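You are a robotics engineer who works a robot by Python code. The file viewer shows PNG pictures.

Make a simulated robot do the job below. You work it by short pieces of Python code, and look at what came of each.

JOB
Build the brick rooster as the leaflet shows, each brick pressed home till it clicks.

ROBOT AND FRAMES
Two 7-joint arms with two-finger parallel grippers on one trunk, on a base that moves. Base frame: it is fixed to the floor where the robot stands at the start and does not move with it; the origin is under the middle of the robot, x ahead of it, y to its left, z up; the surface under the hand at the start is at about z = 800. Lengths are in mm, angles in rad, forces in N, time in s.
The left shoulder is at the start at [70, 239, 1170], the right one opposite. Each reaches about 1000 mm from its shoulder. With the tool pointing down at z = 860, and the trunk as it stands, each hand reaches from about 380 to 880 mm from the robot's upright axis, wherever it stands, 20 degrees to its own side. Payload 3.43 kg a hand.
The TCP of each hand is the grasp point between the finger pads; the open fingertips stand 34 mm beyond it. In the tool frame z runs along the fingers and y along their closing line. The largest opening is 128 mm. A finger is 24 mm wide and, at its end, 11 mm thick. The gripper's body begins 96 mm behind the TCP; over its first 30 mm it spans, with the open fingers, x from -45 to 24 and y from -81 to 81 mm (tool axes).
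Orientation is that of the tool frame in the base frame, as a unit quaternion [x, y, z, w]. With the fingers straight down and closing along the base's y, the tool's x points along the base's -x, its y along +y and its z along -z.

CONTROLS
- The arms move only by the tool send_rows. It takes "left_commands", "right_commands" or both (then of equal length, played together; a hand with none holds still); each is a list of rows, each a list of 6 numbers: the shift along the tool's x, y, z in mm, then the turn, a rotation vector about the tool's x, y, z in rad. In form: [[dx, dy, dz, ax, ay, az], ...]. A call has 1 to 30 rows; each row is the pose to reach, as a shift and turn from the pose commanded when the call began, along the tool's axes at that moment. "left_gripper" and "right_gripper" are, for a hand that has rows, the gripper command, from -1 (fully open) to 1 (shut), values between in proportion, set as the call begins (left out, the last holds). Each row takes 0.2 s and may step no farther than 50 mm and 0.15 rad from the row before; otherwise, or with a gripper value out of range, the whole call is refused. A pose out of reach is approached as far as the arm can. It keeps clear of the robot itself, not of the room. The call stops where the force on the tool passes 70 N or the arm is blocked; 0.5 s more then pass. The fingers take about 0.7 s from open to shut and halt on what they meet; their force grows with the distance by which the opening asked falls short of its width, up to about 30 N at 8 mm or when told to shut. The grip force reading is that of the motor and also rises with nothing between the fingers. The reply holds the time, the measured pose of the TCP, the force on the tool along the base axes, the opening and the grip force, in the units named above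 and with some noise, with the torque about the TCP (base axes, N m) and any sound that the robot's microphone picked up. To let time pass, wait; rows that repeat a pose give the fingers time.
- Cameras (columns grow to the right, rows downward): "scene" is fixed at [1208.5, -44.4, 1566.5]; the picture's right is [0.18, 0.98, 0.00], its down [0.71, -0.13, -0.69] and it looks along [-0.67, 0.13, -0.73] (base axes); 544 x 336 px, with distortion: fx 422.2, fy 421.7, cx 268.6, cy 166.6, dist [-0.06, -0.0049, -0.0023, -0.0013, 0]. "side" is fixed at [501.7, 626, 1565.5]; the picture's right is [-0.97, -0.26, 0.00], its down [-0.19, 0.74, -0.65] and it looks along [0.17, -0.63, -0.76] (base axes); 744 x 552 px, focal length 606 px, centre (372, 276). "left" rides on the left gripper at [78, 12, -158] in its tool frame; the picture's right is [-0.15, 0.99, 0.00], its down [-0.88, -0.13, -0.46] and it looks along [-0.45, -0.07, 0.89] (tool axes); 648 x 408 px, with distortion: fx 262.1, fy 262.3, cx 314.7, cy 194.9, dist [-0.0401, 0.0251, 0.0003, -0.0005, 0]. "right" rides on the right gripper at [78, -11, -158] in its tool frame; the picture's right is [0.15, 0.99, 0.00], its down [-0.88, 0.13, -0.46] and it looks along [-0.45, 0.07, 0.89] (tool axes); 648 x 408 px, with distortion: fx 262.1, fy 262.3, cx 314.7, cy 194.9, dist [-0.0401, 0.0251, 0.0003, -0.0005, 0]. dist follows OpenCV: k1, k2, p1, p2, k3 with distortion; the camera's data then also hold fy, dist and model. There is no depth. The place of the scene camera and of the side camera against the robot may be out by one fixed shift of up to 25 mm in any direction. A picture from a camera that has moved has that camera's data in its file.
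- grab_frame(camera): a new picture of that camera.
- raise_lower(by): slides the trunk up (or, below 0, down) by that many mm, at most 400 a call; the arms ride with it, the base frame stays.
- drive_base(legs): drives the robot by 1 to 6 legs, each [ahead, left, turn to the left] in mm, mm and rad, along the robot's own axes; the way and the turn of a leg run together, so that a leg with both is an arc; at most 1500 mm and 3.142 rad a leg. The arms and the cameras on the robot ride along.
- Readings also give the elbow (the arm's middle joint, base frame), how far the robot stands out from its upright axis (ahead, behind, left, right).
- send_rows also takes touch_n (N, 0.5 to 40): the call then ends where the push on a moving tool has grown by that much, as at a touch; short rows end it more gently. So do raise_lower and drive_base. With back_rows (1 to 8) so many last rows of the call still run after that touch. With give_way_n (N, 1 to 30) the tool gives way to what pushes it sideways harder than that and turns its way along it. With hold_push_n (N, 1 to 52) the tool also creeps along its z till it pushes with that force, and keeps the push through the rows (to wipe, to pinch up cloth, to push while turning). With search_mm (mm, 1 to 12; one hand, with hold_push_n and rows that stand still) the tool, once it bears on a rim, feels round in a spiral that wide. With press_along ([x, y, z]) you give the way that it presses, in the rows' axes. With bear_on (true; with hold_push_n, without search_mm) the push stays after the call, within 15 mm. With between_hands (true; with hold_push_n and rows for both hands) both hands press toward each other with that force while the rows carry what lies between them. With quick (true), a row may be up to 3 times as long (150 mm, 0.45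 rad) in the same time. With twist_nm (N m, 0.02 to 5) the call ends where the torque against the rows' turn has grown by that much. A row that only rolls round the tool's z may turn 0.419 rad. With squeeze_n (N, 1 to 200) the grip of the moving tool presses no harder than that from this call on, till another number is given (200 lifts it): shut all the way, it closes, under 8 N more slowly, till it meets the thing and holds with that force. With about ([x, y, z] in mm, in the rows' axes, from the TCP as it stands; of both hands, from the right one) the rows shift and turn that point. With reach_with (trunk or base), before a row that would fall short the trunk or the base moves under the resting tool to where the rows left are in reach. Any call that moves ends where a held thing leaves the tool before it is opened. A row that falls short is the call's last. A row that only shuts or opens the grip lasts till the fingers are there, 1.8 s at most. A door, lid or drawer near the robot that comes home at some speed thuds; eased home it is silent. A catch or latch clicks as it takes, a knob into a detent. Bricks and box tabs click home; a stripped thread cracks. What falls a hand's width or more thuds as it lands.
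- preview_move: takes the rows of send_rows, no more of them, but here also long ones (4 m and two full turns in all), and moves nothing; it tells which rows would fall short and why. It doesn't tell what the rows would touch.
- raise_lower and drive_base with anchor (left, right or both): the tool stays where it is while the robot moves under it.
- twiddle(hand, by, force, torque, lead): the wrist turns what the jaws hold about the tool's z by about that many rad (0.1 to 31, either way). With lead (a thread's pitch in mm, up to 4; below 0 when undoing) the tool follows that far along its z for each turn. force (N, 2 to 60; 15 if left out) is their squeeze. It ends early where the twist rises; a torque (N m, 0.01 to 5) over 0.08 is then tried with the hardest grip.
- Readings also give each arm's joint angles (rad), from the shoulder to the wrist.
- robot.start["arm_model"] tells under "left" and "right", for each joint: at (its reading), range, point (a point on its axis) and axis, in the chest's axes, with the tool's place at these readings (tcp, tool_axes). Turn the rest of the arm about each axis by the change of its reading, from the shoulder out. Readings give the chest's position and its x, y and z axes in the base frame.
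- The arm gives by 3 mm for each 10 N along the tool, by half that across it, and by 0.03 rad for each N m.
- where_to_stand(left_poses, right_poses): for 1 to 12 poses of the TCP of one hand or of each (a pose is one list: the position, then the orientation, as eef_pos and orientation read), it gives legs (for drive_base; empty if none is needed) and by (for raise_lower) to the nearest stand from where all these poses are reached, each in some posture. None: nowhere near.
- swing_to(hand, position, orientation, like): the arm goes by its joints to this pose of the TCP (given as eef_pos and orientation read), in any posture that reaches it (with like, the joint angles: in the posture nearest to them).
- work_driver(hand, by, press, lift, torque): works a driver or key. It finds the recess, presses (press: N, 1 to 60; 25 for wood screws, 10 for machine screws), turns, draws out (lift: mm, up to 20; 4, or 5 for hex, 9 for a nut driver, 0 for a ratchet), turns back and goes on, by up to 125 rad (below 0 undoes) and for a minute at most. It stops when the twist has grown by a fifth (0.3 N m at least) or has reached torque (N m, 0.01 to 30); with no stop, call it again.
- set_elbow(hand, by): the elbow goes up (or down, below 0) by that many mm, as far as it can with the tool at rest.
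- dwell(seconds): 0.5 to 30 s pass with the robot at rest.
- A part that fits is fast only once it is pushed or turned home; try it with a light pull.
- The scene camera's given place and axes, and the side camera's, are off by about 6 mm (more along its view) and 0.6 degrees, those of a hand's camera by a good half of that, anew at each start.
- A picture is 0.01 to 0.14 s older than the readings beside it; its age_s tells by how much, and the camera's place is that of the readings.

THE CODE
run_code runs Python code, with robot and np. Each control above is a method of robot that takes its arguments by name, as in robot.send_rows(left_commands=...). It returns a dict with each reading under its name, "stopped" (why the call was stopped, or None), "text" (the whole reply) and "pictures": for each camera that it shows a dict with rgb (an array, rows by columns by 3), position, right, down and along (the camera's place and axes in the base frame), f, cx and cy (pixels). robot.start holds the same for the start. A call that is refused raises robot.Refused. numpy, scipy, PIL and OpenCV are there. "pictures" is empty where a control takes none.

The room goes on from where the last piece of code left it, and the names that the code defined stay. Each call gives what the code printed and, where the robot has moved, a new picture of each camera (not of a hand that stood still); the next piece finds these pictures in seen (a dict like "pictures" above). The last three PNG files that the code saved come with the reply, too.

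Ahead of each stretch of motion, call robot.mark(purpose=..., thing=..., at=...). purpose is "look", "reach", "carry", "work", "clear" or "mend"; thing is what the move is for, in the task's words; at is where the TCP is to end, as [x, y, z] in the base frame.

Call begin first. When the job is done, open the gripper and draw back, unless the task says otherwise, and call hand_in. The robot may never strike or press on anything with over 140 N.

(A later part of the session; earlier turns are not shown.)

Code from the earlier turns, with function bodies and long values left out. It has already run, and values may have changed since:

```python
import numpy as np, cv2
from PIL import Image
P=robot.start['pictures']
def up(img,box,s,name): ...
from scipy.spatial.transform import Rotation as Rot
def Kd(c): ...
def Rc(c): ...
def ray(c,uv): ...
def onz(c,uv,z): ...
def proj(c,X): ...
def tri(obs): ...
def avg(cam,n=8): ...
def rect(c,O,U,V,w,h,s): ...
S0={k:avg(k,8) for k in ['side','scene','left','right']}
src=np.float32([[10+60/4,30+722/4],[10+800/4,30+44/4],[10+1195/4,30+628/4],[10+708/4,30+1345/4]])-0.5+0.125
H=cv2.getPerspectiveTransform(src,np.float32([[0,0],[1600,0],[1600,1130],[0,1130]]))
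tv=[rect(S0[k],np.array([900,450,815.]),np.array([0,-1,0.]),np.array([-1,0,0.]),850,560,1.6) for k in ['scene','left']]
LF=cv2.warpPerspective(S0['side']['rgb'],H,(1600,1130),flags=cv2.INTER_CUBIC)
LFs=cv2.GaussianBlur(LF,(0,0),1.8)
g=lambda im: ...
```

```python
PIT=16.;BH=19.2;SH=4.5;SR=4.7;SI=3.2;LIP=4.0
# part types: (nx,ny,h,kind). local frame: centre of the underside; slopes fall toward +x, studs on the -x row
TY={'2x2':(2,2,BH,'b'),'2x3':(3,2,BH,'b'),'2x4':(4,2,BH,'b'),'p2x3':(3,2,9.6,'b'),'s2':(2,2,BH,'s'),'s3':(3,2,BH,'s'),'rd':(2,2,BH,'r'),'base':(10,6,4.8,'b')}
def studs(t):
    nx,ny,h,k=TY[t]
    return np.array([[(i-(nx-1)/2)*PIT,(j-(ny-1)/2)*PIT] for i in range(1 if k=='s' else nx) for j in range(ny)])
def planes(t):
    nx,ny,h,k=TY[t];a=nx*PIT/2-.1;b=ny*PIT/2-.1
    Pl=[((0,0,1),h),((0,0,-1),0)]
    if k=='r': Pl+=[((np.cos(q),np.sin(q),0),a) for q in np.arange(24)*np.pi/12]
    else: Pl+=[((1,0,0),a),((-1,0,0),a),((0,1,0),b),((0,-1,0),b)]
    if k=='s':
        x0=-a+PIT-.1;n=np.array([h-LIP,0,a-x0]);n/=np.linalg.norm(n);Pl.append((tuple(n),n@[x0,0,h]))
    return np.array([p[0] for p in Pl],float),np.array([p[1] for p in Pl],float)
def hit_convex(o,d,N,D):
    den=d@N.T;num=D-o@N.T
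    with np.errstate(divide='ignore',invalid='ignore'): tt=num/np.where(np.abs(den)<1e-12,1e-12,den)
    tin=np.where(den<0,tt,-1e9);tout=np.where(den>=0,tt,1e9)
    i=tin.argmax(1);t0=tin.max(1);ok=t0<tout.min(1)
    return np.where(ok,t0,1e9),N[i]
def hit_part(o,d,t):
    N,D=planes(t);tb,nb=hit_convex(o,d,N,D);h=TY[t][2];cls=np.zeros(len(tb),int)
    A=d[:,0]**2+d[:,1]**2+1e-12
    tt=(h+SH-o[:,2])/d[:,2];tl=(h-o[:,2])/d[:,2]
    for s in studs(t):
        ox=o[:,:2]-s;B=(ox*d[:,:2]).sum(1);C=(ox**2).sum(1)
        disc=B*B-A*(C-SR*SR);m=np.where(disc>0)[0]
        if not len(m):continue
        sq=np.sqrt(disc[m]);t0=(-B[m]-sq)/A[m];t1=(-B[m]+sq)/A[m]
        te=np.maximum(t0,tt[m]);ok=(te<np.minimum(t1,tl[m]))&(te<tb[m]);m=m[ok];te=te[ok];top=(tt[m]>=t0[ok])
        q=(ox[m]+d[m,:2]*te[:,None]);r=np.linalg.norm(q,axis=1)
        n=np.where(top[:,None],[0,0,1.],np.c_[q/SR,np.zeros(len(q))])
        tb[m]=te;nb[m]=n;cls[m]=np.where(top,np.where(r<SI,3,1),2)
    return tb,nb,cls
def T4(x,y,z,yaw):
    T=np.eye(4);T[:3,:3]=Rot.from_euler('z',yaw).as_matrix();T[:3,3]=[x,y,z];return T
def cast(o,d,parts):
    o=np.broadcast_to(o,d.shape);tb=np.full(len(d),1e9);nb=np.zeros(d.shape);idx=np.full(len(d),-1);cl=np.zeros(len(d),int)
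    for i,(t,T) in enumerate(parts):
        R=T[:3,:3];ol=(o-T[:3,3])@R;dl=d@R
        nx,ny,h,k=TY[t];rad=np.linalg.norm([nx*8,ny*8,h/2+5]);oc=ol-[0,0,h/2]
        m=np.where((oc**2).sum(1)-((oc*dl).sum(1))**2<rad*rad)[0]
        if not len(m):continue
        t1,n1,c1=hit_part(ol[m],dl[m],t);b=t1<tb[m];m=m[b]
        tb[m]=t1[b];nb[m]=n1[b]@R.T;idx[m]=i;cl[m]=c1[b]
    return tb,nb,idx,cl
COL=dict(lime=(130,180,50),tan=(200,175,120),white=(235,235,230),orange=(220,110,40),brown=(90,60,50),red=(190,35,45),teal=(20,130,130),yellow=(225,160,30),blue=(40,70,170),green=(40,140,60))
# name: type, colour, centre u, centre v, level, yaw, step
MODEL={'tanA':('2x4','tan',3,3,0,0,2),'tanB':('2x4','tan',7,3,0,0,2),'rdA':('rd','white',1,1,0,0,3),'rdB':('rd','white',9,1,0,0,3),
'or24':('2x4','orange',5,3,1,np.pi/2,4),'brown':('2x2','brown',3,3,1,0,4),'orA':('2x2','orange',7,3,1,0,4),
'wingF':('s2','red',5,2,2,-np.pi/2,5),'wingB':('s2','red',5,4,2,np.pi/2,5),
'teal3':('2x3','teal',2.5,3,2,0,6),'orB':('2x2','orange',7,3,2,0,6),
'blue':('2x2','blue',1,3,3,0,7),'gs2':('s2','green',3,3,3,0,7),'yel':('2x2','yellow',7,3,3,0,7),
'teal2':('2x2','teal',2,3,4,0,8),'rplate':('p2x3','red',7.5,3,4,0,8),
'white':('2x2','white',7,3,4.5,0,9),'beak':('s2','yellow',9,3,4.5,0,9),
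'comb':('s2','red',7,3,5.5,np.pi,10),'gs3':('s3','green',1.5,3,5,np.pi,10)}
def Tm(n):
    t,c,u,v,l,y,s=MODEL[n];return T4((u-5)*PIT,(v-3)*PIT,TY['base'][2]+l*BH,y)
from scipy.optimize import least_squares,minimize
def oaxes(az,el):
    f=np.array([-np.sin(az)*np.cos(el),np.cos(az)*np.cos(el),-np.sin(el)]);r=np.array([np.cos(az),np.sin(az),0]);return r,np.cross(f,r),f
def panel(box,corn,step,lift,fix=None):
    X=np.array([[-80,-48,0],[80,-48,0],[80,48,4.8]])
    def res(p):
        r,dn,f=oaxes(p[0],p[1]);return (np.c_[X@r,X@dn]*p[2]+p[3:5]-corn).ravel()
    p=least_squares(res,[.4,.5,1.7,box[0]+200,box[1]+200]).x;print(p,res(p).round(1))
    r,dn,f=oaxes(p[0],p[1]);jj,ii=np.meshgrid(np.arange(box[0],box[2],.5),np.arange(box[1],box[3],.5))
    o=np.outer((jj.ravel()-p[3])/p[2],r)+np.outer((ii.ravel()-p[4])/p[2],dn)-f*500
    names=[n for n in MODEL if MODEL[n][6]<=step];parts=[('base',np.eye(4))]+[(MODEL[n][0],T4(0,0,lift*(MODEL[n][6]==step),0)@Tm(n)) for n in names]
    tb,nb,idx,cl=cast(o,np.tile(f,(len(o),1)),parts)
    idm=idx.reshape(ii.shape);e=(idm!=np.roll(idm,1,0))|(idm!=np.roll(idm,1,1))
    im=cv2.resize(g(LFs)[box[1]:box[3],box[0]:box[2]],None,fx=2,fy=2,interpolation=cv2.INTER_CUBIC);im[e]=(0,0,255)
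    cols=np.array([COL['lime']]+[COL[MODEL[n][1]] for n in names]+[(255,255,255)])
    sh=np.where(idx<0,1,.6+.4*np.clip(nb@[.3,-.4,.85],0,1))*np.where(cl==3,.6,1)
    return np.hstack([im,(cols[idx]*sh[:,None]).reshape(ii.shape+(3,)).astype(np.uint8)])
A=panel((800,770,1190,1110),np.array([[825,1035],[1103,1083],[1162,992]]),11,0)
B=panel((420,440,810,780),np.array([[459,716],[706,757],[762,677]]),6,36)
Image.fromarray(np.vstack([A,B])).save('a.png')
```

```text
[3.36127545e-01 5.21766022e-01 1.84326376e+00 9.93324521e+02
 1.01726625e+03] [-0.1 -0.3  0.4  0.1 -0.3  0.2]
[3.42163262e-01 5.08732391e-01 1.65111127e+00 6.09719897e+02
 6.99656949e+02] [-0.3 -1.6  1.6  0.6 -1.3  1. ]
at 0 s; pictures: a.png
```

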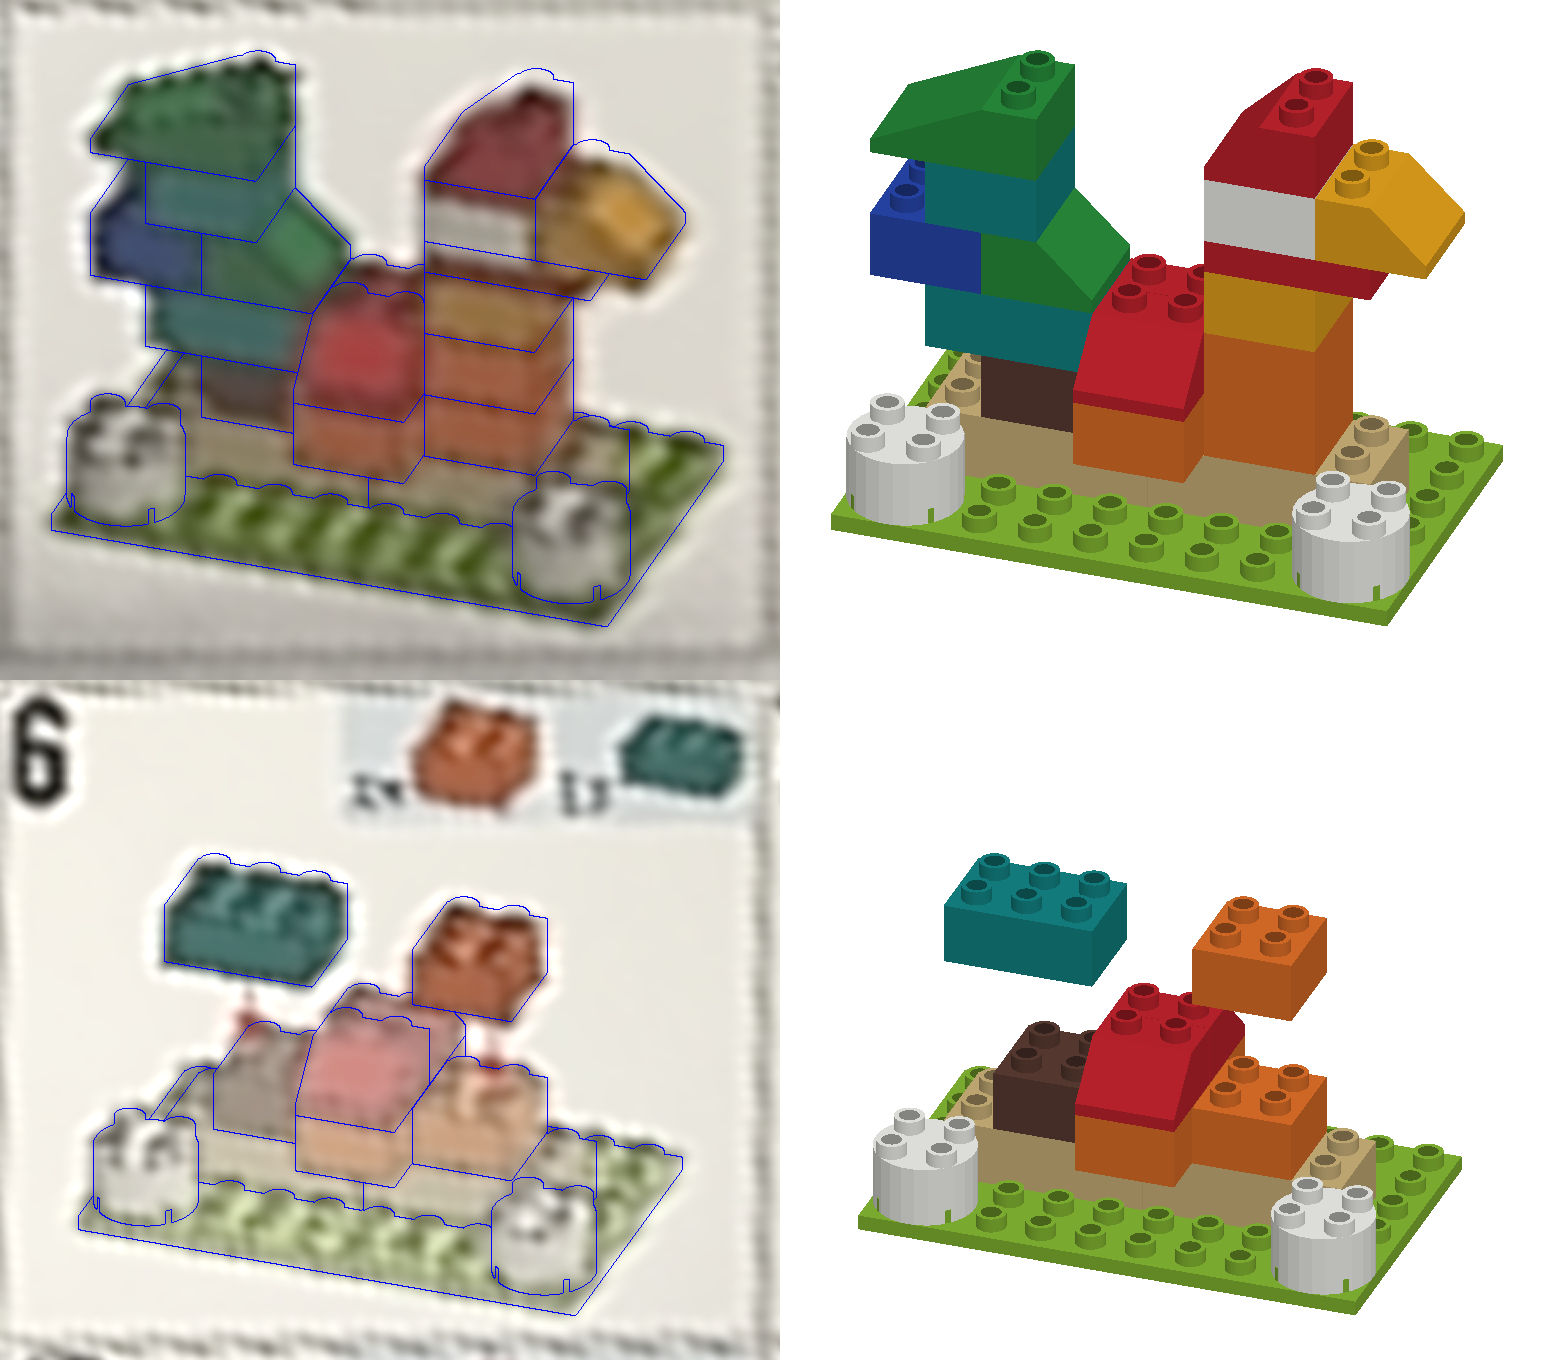

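```python
import time
import os;print(os.cpu_count())
r=robot.grab_frame(camera='left');print(r['text']);print(r.keys())
def Tt(r,h):
    T=np.eye(4);T[:3,:3]=Rot.from_quat(r[h+'_orientation']).as_matrix();T[:3,3]=r[h+'_eef_pos'];return T
def Tc(c):
    T=np.eye(4);T[:3,:3]=Rc(c).T;T[:3,3]=c['position'];return T
for h in ['left','right']:
    print(h,(np.linalg.inv(Tt(robot.start,h))@Tc(P[h])).round(4))
def tp(T,X): return np.array(X,float)@T[:3,:3].T+T[:3,3]
def crop(c,box,s,pts=None,gam=1):
    x0,y0,x1,y1=[int(b) for b in box]
    im=cv2.warpAffine(c['rgb'],np.array([[s,0,-x0*s+(s-1)/2],[0,s,-y0*s+(s-1)/2]],float),((x1-x0)*s,(y1-y0)*s),flags=cv2.INTER_CUBIC)
    if gam!=1: im=(255*(im/255.)**gam).astype(np.uint8)
    if pts is not None:
        for u,v in pts: cv2.circle(im,(int(round((u-x0)*s+(s-1)/2)),int(round((v-y0)*s+(s-1)/2))),2,(255,0,255),-1)
    return im
ims=[]
for h in ['left','right']:
    X=tp(Tt(robot.start,h),[[a,b,z] for a in(-12,12) for b in(-64,64,-75,75) for z in (34,)]+[[a,b,0] for a in (-12,12) for b in (-64,64)])
    ims.append(crop(S0[h],(170,110,490,250),5,proj(S0[h],X),.7))
Image.fromarray(np.vstack(ims)).save('a.png')
Image.fromarray(np.vstack([crop(S0['left'],(240,10,440,130),8),crop(S0['right'],(220,60,420,160),8)])).save('b.png')
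```

```text
2
taken
dict_keys(['stopped', 'text', 'taken', 'pictures'])
left [[-1.451000e-01 -8.811000e-01 -4.502000e-01  7.690000e+01]
 [ 9.894000e-01 -1.306000e-01 -6.330000e-02  8.981800e+00]
 [-3.000000e-03 -4.546000e-01  8.907000e-01 -1.591183e+02]
 [ 0.000000e+00  0.000000e+00  0.000000e+00  1.000000e+00]]
right [[ 1.444000e-01 -8.808000e-01 -4.510000e-01  7.914250e+01]
 [ 9.895000e-01  1.288000e-01  6.540000e-02 -1.144210e+01]
 [ 5.000000e-04 -4.557000e-01  8.901000e-01 -1.596421e+02]
 [ 0.000000e+00  0.000000e+00  0.000000e+00  1.000000e+00]]
at 0 s; pictures: a.png, b.png
```

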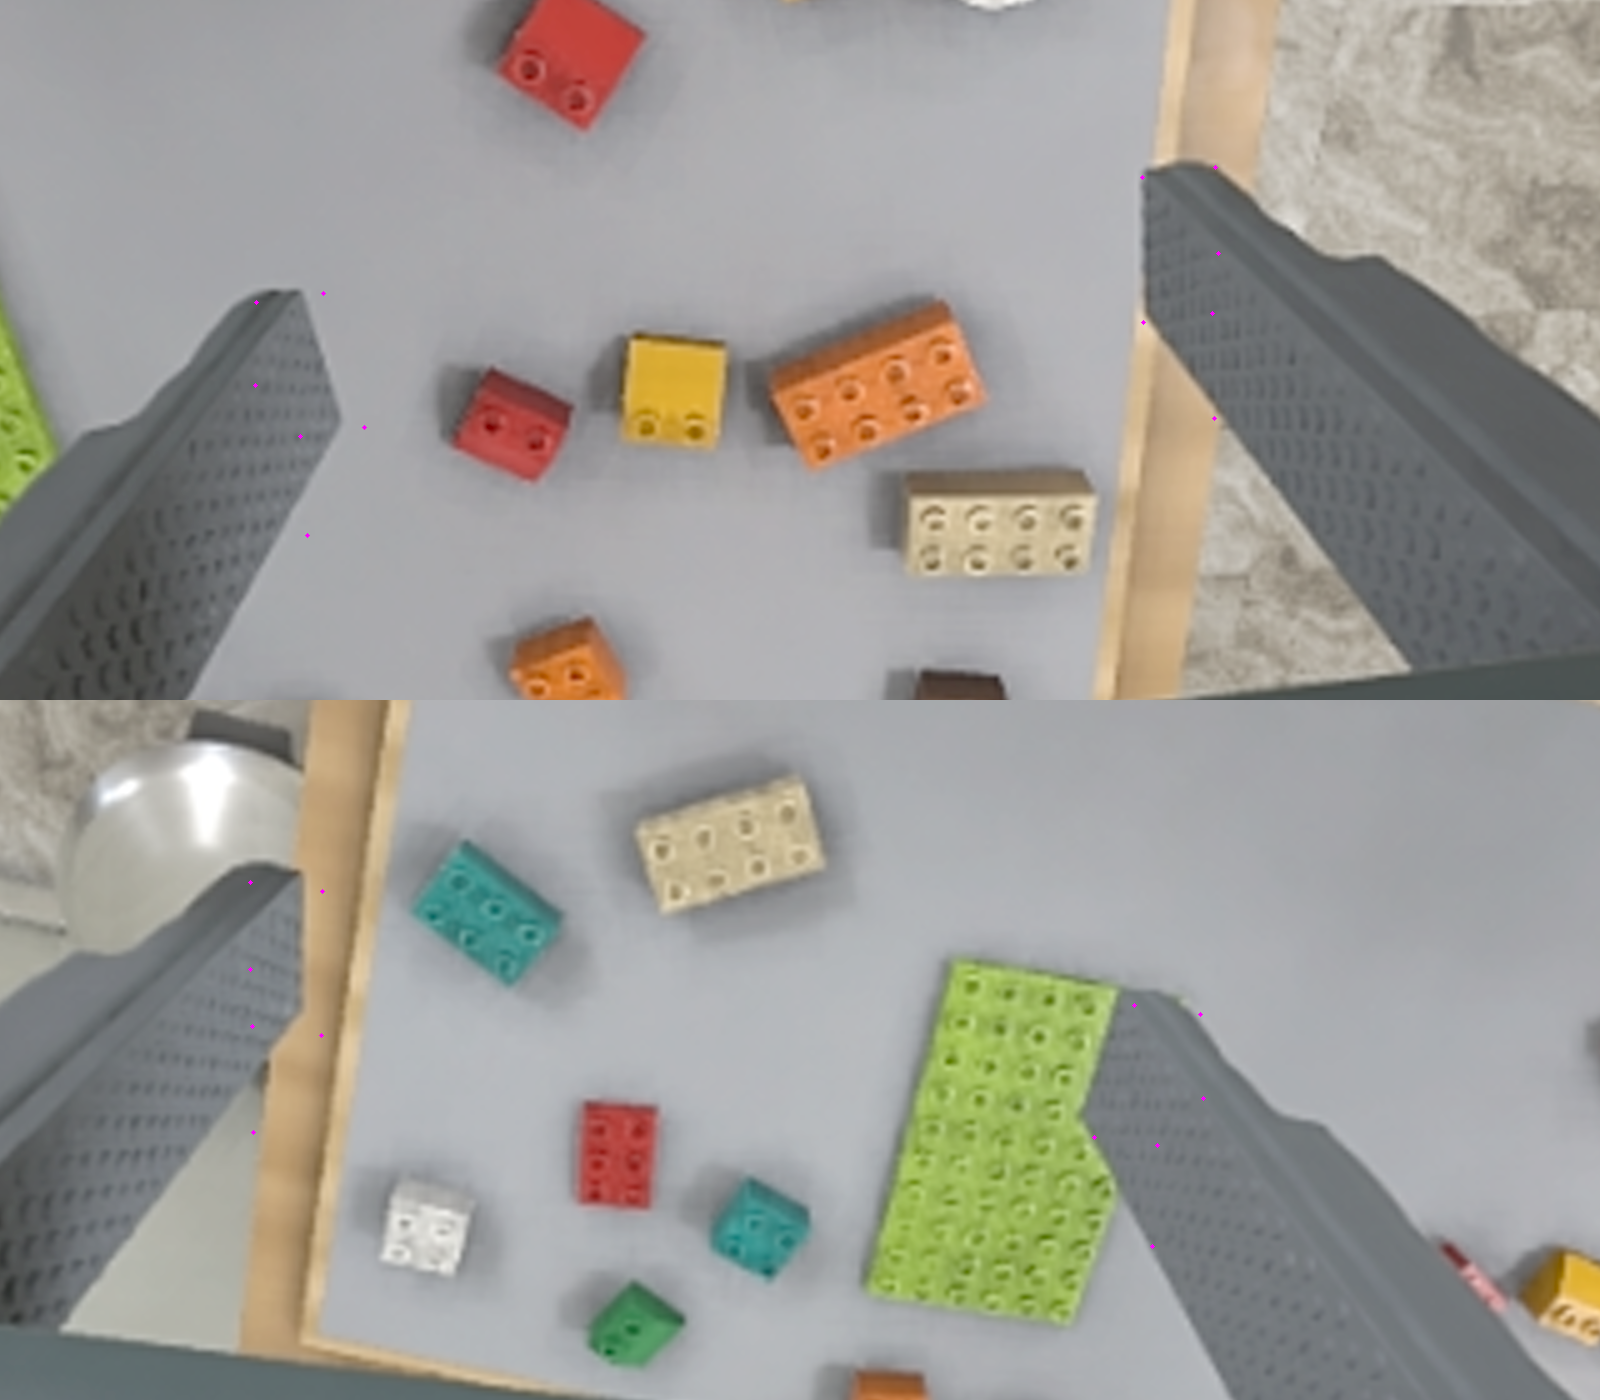

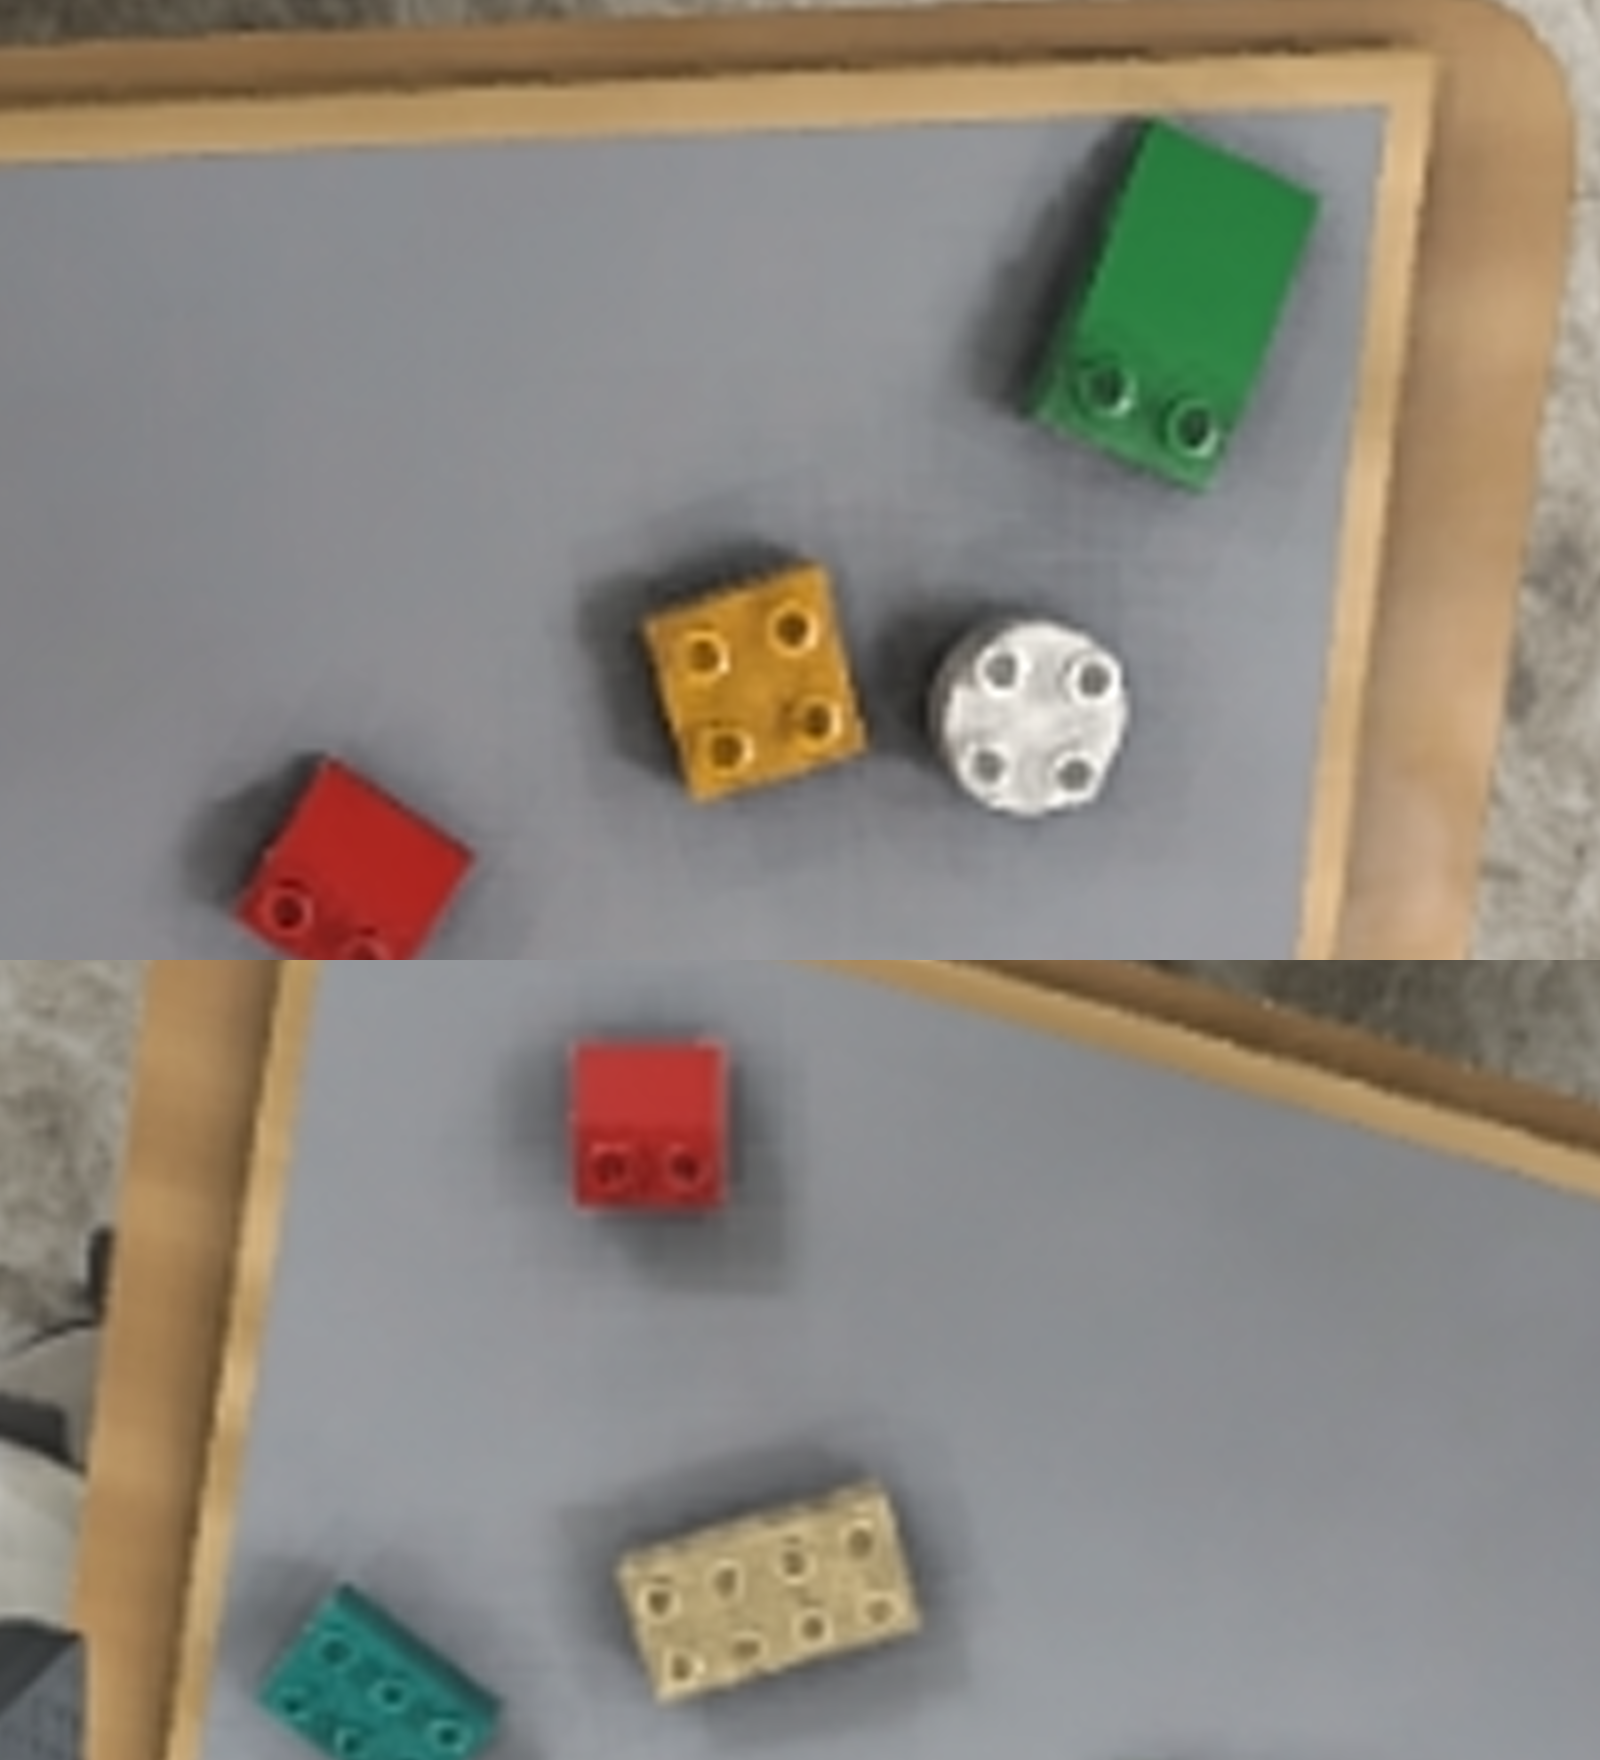

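```python
TY['p2x3']=(3,2,6.4,'b');TY['base']=(10,6,4.8,'b');LIP=3.6;SH=4.2;SR=4.7;SI=3.0
for n in ['white','beak']: m=list(MODEL[n]);m[4]=4+1/3;MODEL[n]=tuple(m)
m=list(MODEL['comb']);m[4]=5+1/3;MODEL['comb']=tuple(m)
def corners(t):
    nx,ny,h,k=TY[t];return np.array([[a*nx*8,b*ny*8,z] for a in(-1,1) for b in(-1,1) for z in(0,h+SH)])
def edges(t,T,c):
    nx,ny,h,k=TY[t];a=nx*8-.1;b=ny*8-.1;segs=[];pts=[];tan=[];wt=[]
    def seg(p,q,w=1):
        p=np.array(p,float);q=np.array(q,float);L=np.linalg.norm(q-p);n=max(2,int(L/1.5))
        for s in (np.arange(n)+.5)/n: pts.append(p+(q-p)*s);tan.append((q-p)/L);wt.append(w)
    def circ(x,y,z,r,n,w=1):
        for q in np.arange(n)*2*np.pi/n: pts.append([x+r*np.cos(q),y+r*np.sin(q),z]);tan.append([-np.sin(q),np.cos(q),0]);wt.append(w)
    if k=='r': circ(0,0,0,a,64);circ(0,0,h,a,64)
    else:
        pr=[(-a,0),(a,0),(a,h),(-a,h)] if k=='b' else [(-a,0),(a,0),(a,LIP),(-a+PIT-.1,h),(-a,h)]
        for i,(x,z) in enumerate(pr):
            x2,z2=pr[(i+1)%len(pr)];seg((x,-b,z),(x,b,z))
            for y in(-b,b): seg((x,y,z),(x2,y,z2))
    for s in studs(t): circ(s[0],s[1],h+SH,SI,12,2);circ(s[0],s[1],h+SH,SR,16,3)
    return np.array(pts),np.array(tan),np.array(wt)
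def visible(c,X,parts):
    o=np.array(c['position'],float);d=X-o;L=np.linalg.norm(d,axis=1);tb=cast(o,d/L[:,None],parts)[0];return tb>L-.6
def overlay(c,parts,s=6,pad=8,occ=[],box=None,gam=.8):
    uv=np.vstack([proj(c,tp(T,corners(t))) for t,T in parts])
    if box is None: box=(*np.floor(uv.min(0)-pad),*np.ceil(uv.max(0)+pad))
    im=crop(c,box,s,None,gam);x0,y0=int(box[0]),int(box[1])
    for t,T in parts:
        X=tp(T,edges(t,T,c)[0]);X=X[visible(c,X,parts+occ)]
        for u,v in proj(c,X): cv2.circle(im,(int(round(((u-x0)*s+(s-1)/2)*4)),int(round(((v-y0)*s+(s-1)/2)*4))),4,(255,0,255),-1,cv2.LINE_AA,2)
    return im
def tile(ims,W=1600):
    rows=[];cur=[];w=0
    for im in ims:
        if w+im.shape[1]>W and cur: rows.append(cur);cur=[];w=0
        cur.append(im);w+=im.shape[1]+4
    rows.append(cur);Ht=sum(max(i.shape[0] for i in r)+4 for r in rows);Wd=max(sum(i.shape[1]+4 for i in r) for r in rows)
    out=np.zeros((Ht,Wd,3),np.uint8);y=0
    for r in rows:
        x=0
        for im in r: out[y:y+im.shape[0],x:x+im.shape[1]]=im;x+=im.shape[1]+4
        y+=max(i.shape[0] for i in r)+4
    return out
def save(ims,name='a.png'): Image.fromarray(tile(ims)).save(name)
def dT(p):
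    T=np.eye(4);T[:3,:3]=Rot.from_rotvec(np.array(p[3:6])/30.).as_matrix();T[:3,3]=p[:3];return T
def fingermask(c,Ttool,w,uv):
    m=np.zeros(c['rgb'].shape[:2],np.uint8)
    for sg in(-1,1):
        X=[[x,sg*(w/2+y),35.5] for x in(-13.5,13.5) for y in(-1,12.5)]+[[x,sg*(w/2+y),-70] for x in(-17,17) for y in(-1,26)]
        cv2.fillConvexPoly(m,cv2.convexHull(proj(c,tp(Ttool,X)).round().astype(np.int32)),1)
    return m
def fit(c,parts,free=(0,1,5),occ=[],mask=None,its=(2.,1.2,.7,.7,.7,.7),ss=2,pad=5,verbose=False):
    """move the rigid group 'parts' (frame of the first) till its rendering matches the picture"""
    T0=parts[0][1].copy();rel=[(t,np.linalg.inv(T0)@T) for t,T in parts]
    uv=np.vstack([proj(c,tp(T,corners(t))) for t,T in parts]);Hh,Ww=c['rgb'].shape[:2]
    x0,y0=np.maximum(np.floor(uv.min(0)-pad),0).astype(int);x1,y1=np.minimum(np.ceil(uv.max(0)+pad),[Ww,Hh]).astype(int)
    w,h=x1-x0,y1-y0
    jj,ii=np.meshgrid(x0+(np.arange(w*ss)+.5)/ss-.5,y0+(np.arange(h*ss)+.5)/ss-.5)
    d=ray(c,np.c_[jj.ravel(),ii.ravel()]);o=np.array(c['position'],float)
    img=np.sqrt(c['rgb'][y0:y1,x0:x1].astype(np.float32)/255)
    ok=np.ones(w*h,bool) if mask is None else (mask[y0:y1,x0:x1].ravel()==0)
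    sp=max(7,int(np.sqrt(w*h/60)));gx,gy=np.meshgrid(np.arange(0,w+sp,sp),np.arange(0,h+sp,sp));px,py=np.meshgrid(np.arange(w),np.arange(h))
    RB=np.exp(-((px.reshape(-1,1)-gx.ravel())**2+(py.reshape(-1,1)-gy.ravel())**2)/(2*(.7*sp)**2)).astype(np.float32);RB/=RB.sum(1,keepdims=True)
    lin=np.c_[px.ravel()/w-.5,py.ravel()/h-.5].astype(np.float32)
    npart=len(parts)+len(occ)
    if occ: tO,nO,iO,cO=cast(o,d,occ)
    def labels(T):
        tb,nb,idx,cl=cast(o,d,[(t,T@R) for t,R in rel])
        if occ:
            b=tO<tb;nb[b]=nO[b];idx[b]=iO[b]+len(parts);cl[b]=cO[b]
        nl=nb@T0[:3,:3];az=np.round(np.arctan2(nl[:,1],nl[:,0])/(np.pi/4)).astype(int)%8
        f=np.where(cl==1,10,np.where(cl==3,11,np.where(cl==2,12+az,np.where(nl[:,2]>.97,8,np.where(nl[:,2]>.3,9,az)))))
        return np.where(idx<0,npart*20,idx*20+f).reshape(ii.shape)
    def down(a,sig):
        a=cv2.resize(a,(w,h),interpolation=cv2.INTER_AREA);return cv2.GaussianBlur(a,(0,0),sig)
    T=T0.copy();mmpx=np.linalg.norm(T0[:3,3]-o)/c['f']
    for sig in its:
        L=labels(T);us=[u for u in np.unique(L) if u!=npart*20]
        I=(img if sig<=.7 else cv2.GaussianBlur(img,(0,0),np.sqrt(sig**2-.5))).reshape(-1,3)
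        F=np.stack([down((L==u).astype(np.float32),sig).ravel() for u in us],1);bg=down((L==npart*20).astype(np.float32),sig).reshape(-1,1)
        A=np.hstack([F,bg*RB,(1-bg)*lin]);W=ok.astype(np.float32)
        for k in range(2):
            Aw=A*W[:,None];G=(Aw.T@A).astype(float)+.02*np.eye(A.shape[1]);mu=I[ok].mean(0);C=np.linalg.solve(G,Aw.T@(I-mu))
            R_=I-mu-A@C;e=np.linalg.norm(R_,axis=1);W=(ok/(1+(e/.07)**2)).astype(np.float32)
        lut=np.zeros((npart*20+1,3),np.float32);lut[:]=C[:len(us)].mean(0);lut[us]=C[:len(us)];lut[-1]=0
        bgc=(RB@C[len(us):len(us)+RB.shape[1]]).astype(np.float32)
        def syn(L): return down(lut[L],sig).reshape(-1,3)+down((L==npart*20).astype(np.float32),sig).reshape(-1,1)*bgc
        J=[]
        for k in free:
            p=np.zeros(6);p[k]=.5*mmpx*(1 if k<3 else 1.2*30/np.linalg.norm(corners(parts[0][0])[0]))*(2 if k==2 else 1)
            j=(syn(labels(T@dT(p)))-syn(labels(T@dT(-p))))/(2*p[k])
            j=j-A@np.linalg.solve(G,Aw.T@j);J.append(j)
        J=np.array(J);Hm=np.einsum('anc,bnc,n->ab',J,J,W);gv=np.einsum('anc,nc,n->a',J,R_,W)
        st=np.linalg.solve(Hm+1e-3*np.eye(len(free)),gv);st=np.clip(st*1.15,-2.5*mmpx*sig,2.5*mmpx*sig);p=np.zeros(6);p[list(free)]=st;T=T@dT(p)
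        if verbose: print(sig,st.round(2),np.sqrt((e[ok]**2).mean()).round(4))
    return T,float(np.sqrt((e[ok]**2).mean())),float(np.abs(st).max())
def xyw(T): return np.r_[T[:3,3].round(2),np.degrees(np.arctan2(T[1,0],T[0,0])).round(2)]
np.set_printoptions(suppress=True,precision=3,linewidth=150)
# rough poses from the scene top view (pixel of top-face centre, yaw of the long axis / fall of the slope)
ZT=805.
def from_tv(px,py,zt):
    X=np.array([900-py/1.6,450-px/1.6,815.]);return onz(S0['scene'],proj(S0['scene'],X),zt)[0]
LO={'brown':(168,82,-12),'orA':(404,150,15),'rdB':(585,110,-15),'tanB':(138,224,85),'or24':(200,319,110),'beak':(312,321,170),'wingB':(404,318,-32),
'wingF':(333,511,143),'yel':(201,561,8),'rdA':(117,548,-15),'gs3':(80,627,158),'blue':(682,124,0),'orB':(792,153,3),'gs2':(988,196,57),'teal2':(912,296,-18),'rplate':(1016,318,2),'white':(1145,265,-3),'teal3':(1117,494,57),'tanA':(978,563,117),'comb':(1040,700,187)}
POSE={}
t0=time.time();ims=[]
for n,(px,py,a) in LO.items():
    t=MODEL[n][0];X=from_tv(px,py,ZT+TY[t][2]+2);T=T4(X[0],X[1],ZT,np.radians(a))
    T,e,st=fit(S0['scene'],[(t,T)],ss=3,its=(2,1.5,1.2,.7,.7,.7));POSE[n]=T;print(n,xyw(T),round(e,3),round(st,2))
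    ims.append(overlay(S0['scene'],[(t,T)],8,4))
T,e,st=fit(S0['scene'],[('base',T4(666,-14,802,-.02))],free=(0,1,2,5),ss=3,its=(2,1.2,.7,.7,.7,.7));POSE['base']=T;print(xyw(T),e,st)
ims.append(overlay(S0['scene'],[('base',T)],8,4));save(ims);print(time.time()-t0)
```

```text
brown [853.84 341.47 805.   -15.  ] 0.069 0.02
orA [811.23 195.61 805.    15.47] 0.055 0.07
rdB [837.06  82.6  805.   -22.96] 0.071 0.08
tanB [766.24 360.77 805.    82.8 ] 0.069 0.02
or24 [706.36 323.14 805.   106.63] 0.078 0.04
beak [710.9  248.22 805.   164.25] 0.076 0.15
wingB [705.78 196.02 805.   -35.67] 0.048 0.04
wingF [582.71 241.81 805.   136.89] 0.042 0.04
yel [556.97 320.5  805.     9.13] 0.065 0.1
rdA [568.08 366.83 805.   -14.58] 0.095 0.55
gs3 [521.08 388.43 805.   156.37] 0.097 0.49
blue [828.41  23.34 805.    -6.71] 0.049 0.06
orB [810.17 -44.74 805.     3.41] 0.058 0.03
gs2 [ 782.67 -166.71  805.     57.75] 0.045 0.02
teal2 [ 721.06 -119.9   805.    -24.17] 0.047 0.15
rplate [ 698.07 -185.28  805.      2.99] 0.055 0.04
white [ 741.83 -263.5   805.     -7.49] 0.049 0.08
teal3 [ 596.87 -246.62  805.     58.41] 0.048 0.06
tanA [ 555.58 -158.1   805.    115.23] 0.044 0.28
comb [ 477.22 -194.04  805.   -175.17] 0.061 0.04
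[668.74 -16.05 804.98  -1.51] 0.08461704528957158 0.27449303847220896
29.493729829788208
at 0 s; pictures: a.png
```

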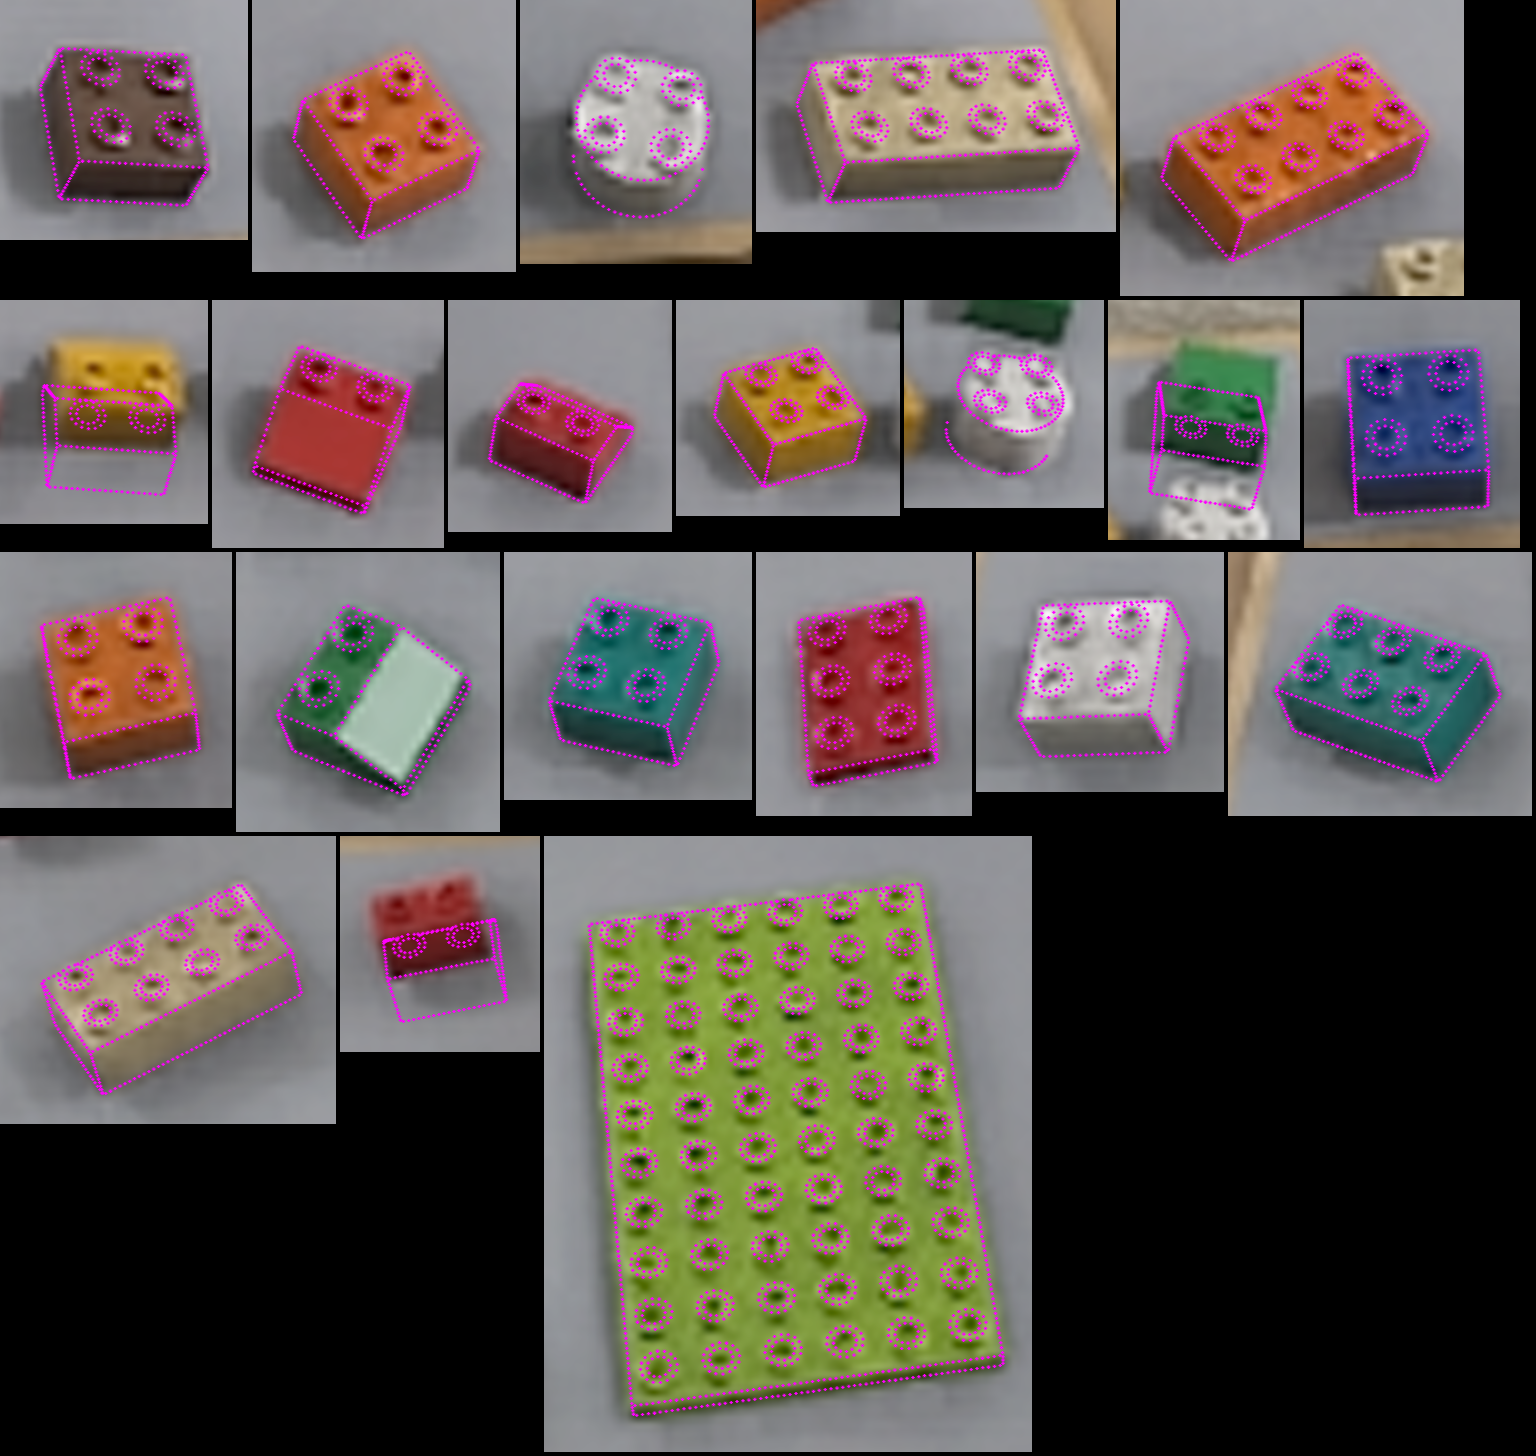

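```python
ims=[]
for n,(dx,dy) in {'beak':(-15,3),'gs3':(-18,5),'comb':(-18,-2),'rdA':(-1,2)}.items():
    t=MODEL[n][0];T=T4(dx,dy,0,0)@POSE[n];T,e,st=fit(S0['scene'],[(t,T)],ss=3,its=(2,1.5,1.2,.7,.7,.7));POSE[n]=T;print(n,xyw(T),round(e,3),round(st,2));ims.append(overlay(S0['scene'],[(t,T)],6,4))
TYP={n:MODEL[n][0] for n in MODEL};TYP['base']='base'
FITS={'scene':dict(POSE),'left':{},'right':{},'side':{}}
for cam,names,sh in [('left',['tanB','or24','beak','wingB','wingF','yel','rdA','gs3','orA','teal2','rplate','gs2','white','tanA'],(-9,-16)),('right',['tanA','comb','teal3','rplate','teal2','white','gs2','wingF','yel'],(-5,-10))]:
    for n in names:
        t=TYP[n];T=T4(*sh,0,0)@POSE[n];T,e,st=fit(S0[cam],[(t,T)],ss=3,its=(2.5,2,1.5,1.2,.7,.7,.7));FITS[cam][n]=T
        print(cam,n,xyw(T),(xyw(T)-xyw(POSE[n])),round(e,3),round(st,2));ims.append(overlay(S0[cam],[(t,T)],6,4))
save(ims)
```

```text
beak [697.39 253.99 805.   166.95] 0.059 0.08
gs3 [506.85 398.38 805.   149.85] 0.064 0.03
comb [ 458.27 -198.6   805.   -171.74] 0.041 0.1
rdA [567.83 365.78 805.   -14.37] 0.096 0.27
left tanB [754.97 346.54 805.    82.57] [-11.27 -14.23   0.    -0.23] 0.058 0.14
left or24 [695.18 308.74 805.   106.46] [-11.18 -14.4    0.    -0.17] 0.059 0.03
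left beak [686.97 240.25 805.   165.98] [-10.42 -13.74   0.    -0.97] 0.054 0.08
left wingB [695.13 180.96 805.   -36.21] [-10.65 -15.06   0.    -0.54] 0.037 0.07
left wingF [570.15 228.02 805.   137.64] [-12.56 -13.79   0.     0.75] 0.033 0.02
left yel [544.92 306.92 805.     8.85] [-12.05 -13.58   0.    -0.28] 0.056 0.02
left rdA [557.59 355.78 805.   -13.75] [-10.24 -10.     0.     0.62] 0.049 0.01
left gs3 [494.96 384.64 805.   149.98] [-11.89 -13.74   0.     0.13] 0.036 0.17
left orA [799.89 181.21 805.    14.95] [-11.34 -14.4    0.    -0.52] 0.058 0.09
left teal2 [ 707.03 -136.9   805.    -24.24] [-14.03 -17.     0.    -0.07] 0.051 0.01
left rplate [ 683.47 -203.51  805.      3.12] [-14.6  -18.23   0.     0.13] 0.041 0.03
left gs2 [ 769.82 -184.73  805.     56.5 ] [-12.85 -18.02   0.    -1.25] 0.038 0.05
left white [ 727.54 -283.36  805.     -6.36] [-14.29 -19.86   0.     1.13] 0.043 0.89
left tanA [ 539.81 -174.58  805.    114.29] [-15.77 -16.48   0.    -0.94] 0.066 0.76
right tanA [ 541.12 -166.81  805.    114.98] [-14.46  -8.71   0.    -0.25] 0.031 0.03
right comb [ 444.3  -207.27  805.   -171.71] [-13.97  -8.67   0.     0.03] 0.032 0.4
right teal3 [ 593.64 -261.23  805.     57.37] [ -3.23 -14.61   0.    -1.04] 0.053 0.33
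right rplate [ 683.65 -194.77  805.      3.25] [-14.42  -9.49   0.     0.26] 0.036 0.02
right teal2 [ 714.87 -133.83  805.    -14.87] [ -6.19 -13.93   0.     9.3 ] 0.066 0.51
right white [ 736.45 -274.71  805.     -9.93] [ -5.38 -11.21   0.    -2.44] 0.042 0.15
right gs2 [ 778.25 -176.38  805.     62.76] [-4.42 -9.67  0.    5.01] 0.075 0.13
right wingF [572.33 230.42 805.   137.28] [-10.38 -11.39   0.     0.39] 0.045 0.03
right yel [547.32 308.02 805.     8.07] [ -9.65 -12.48   0.    -1.06] 0.078 0.11
at 0 s; pictures: a.png
```

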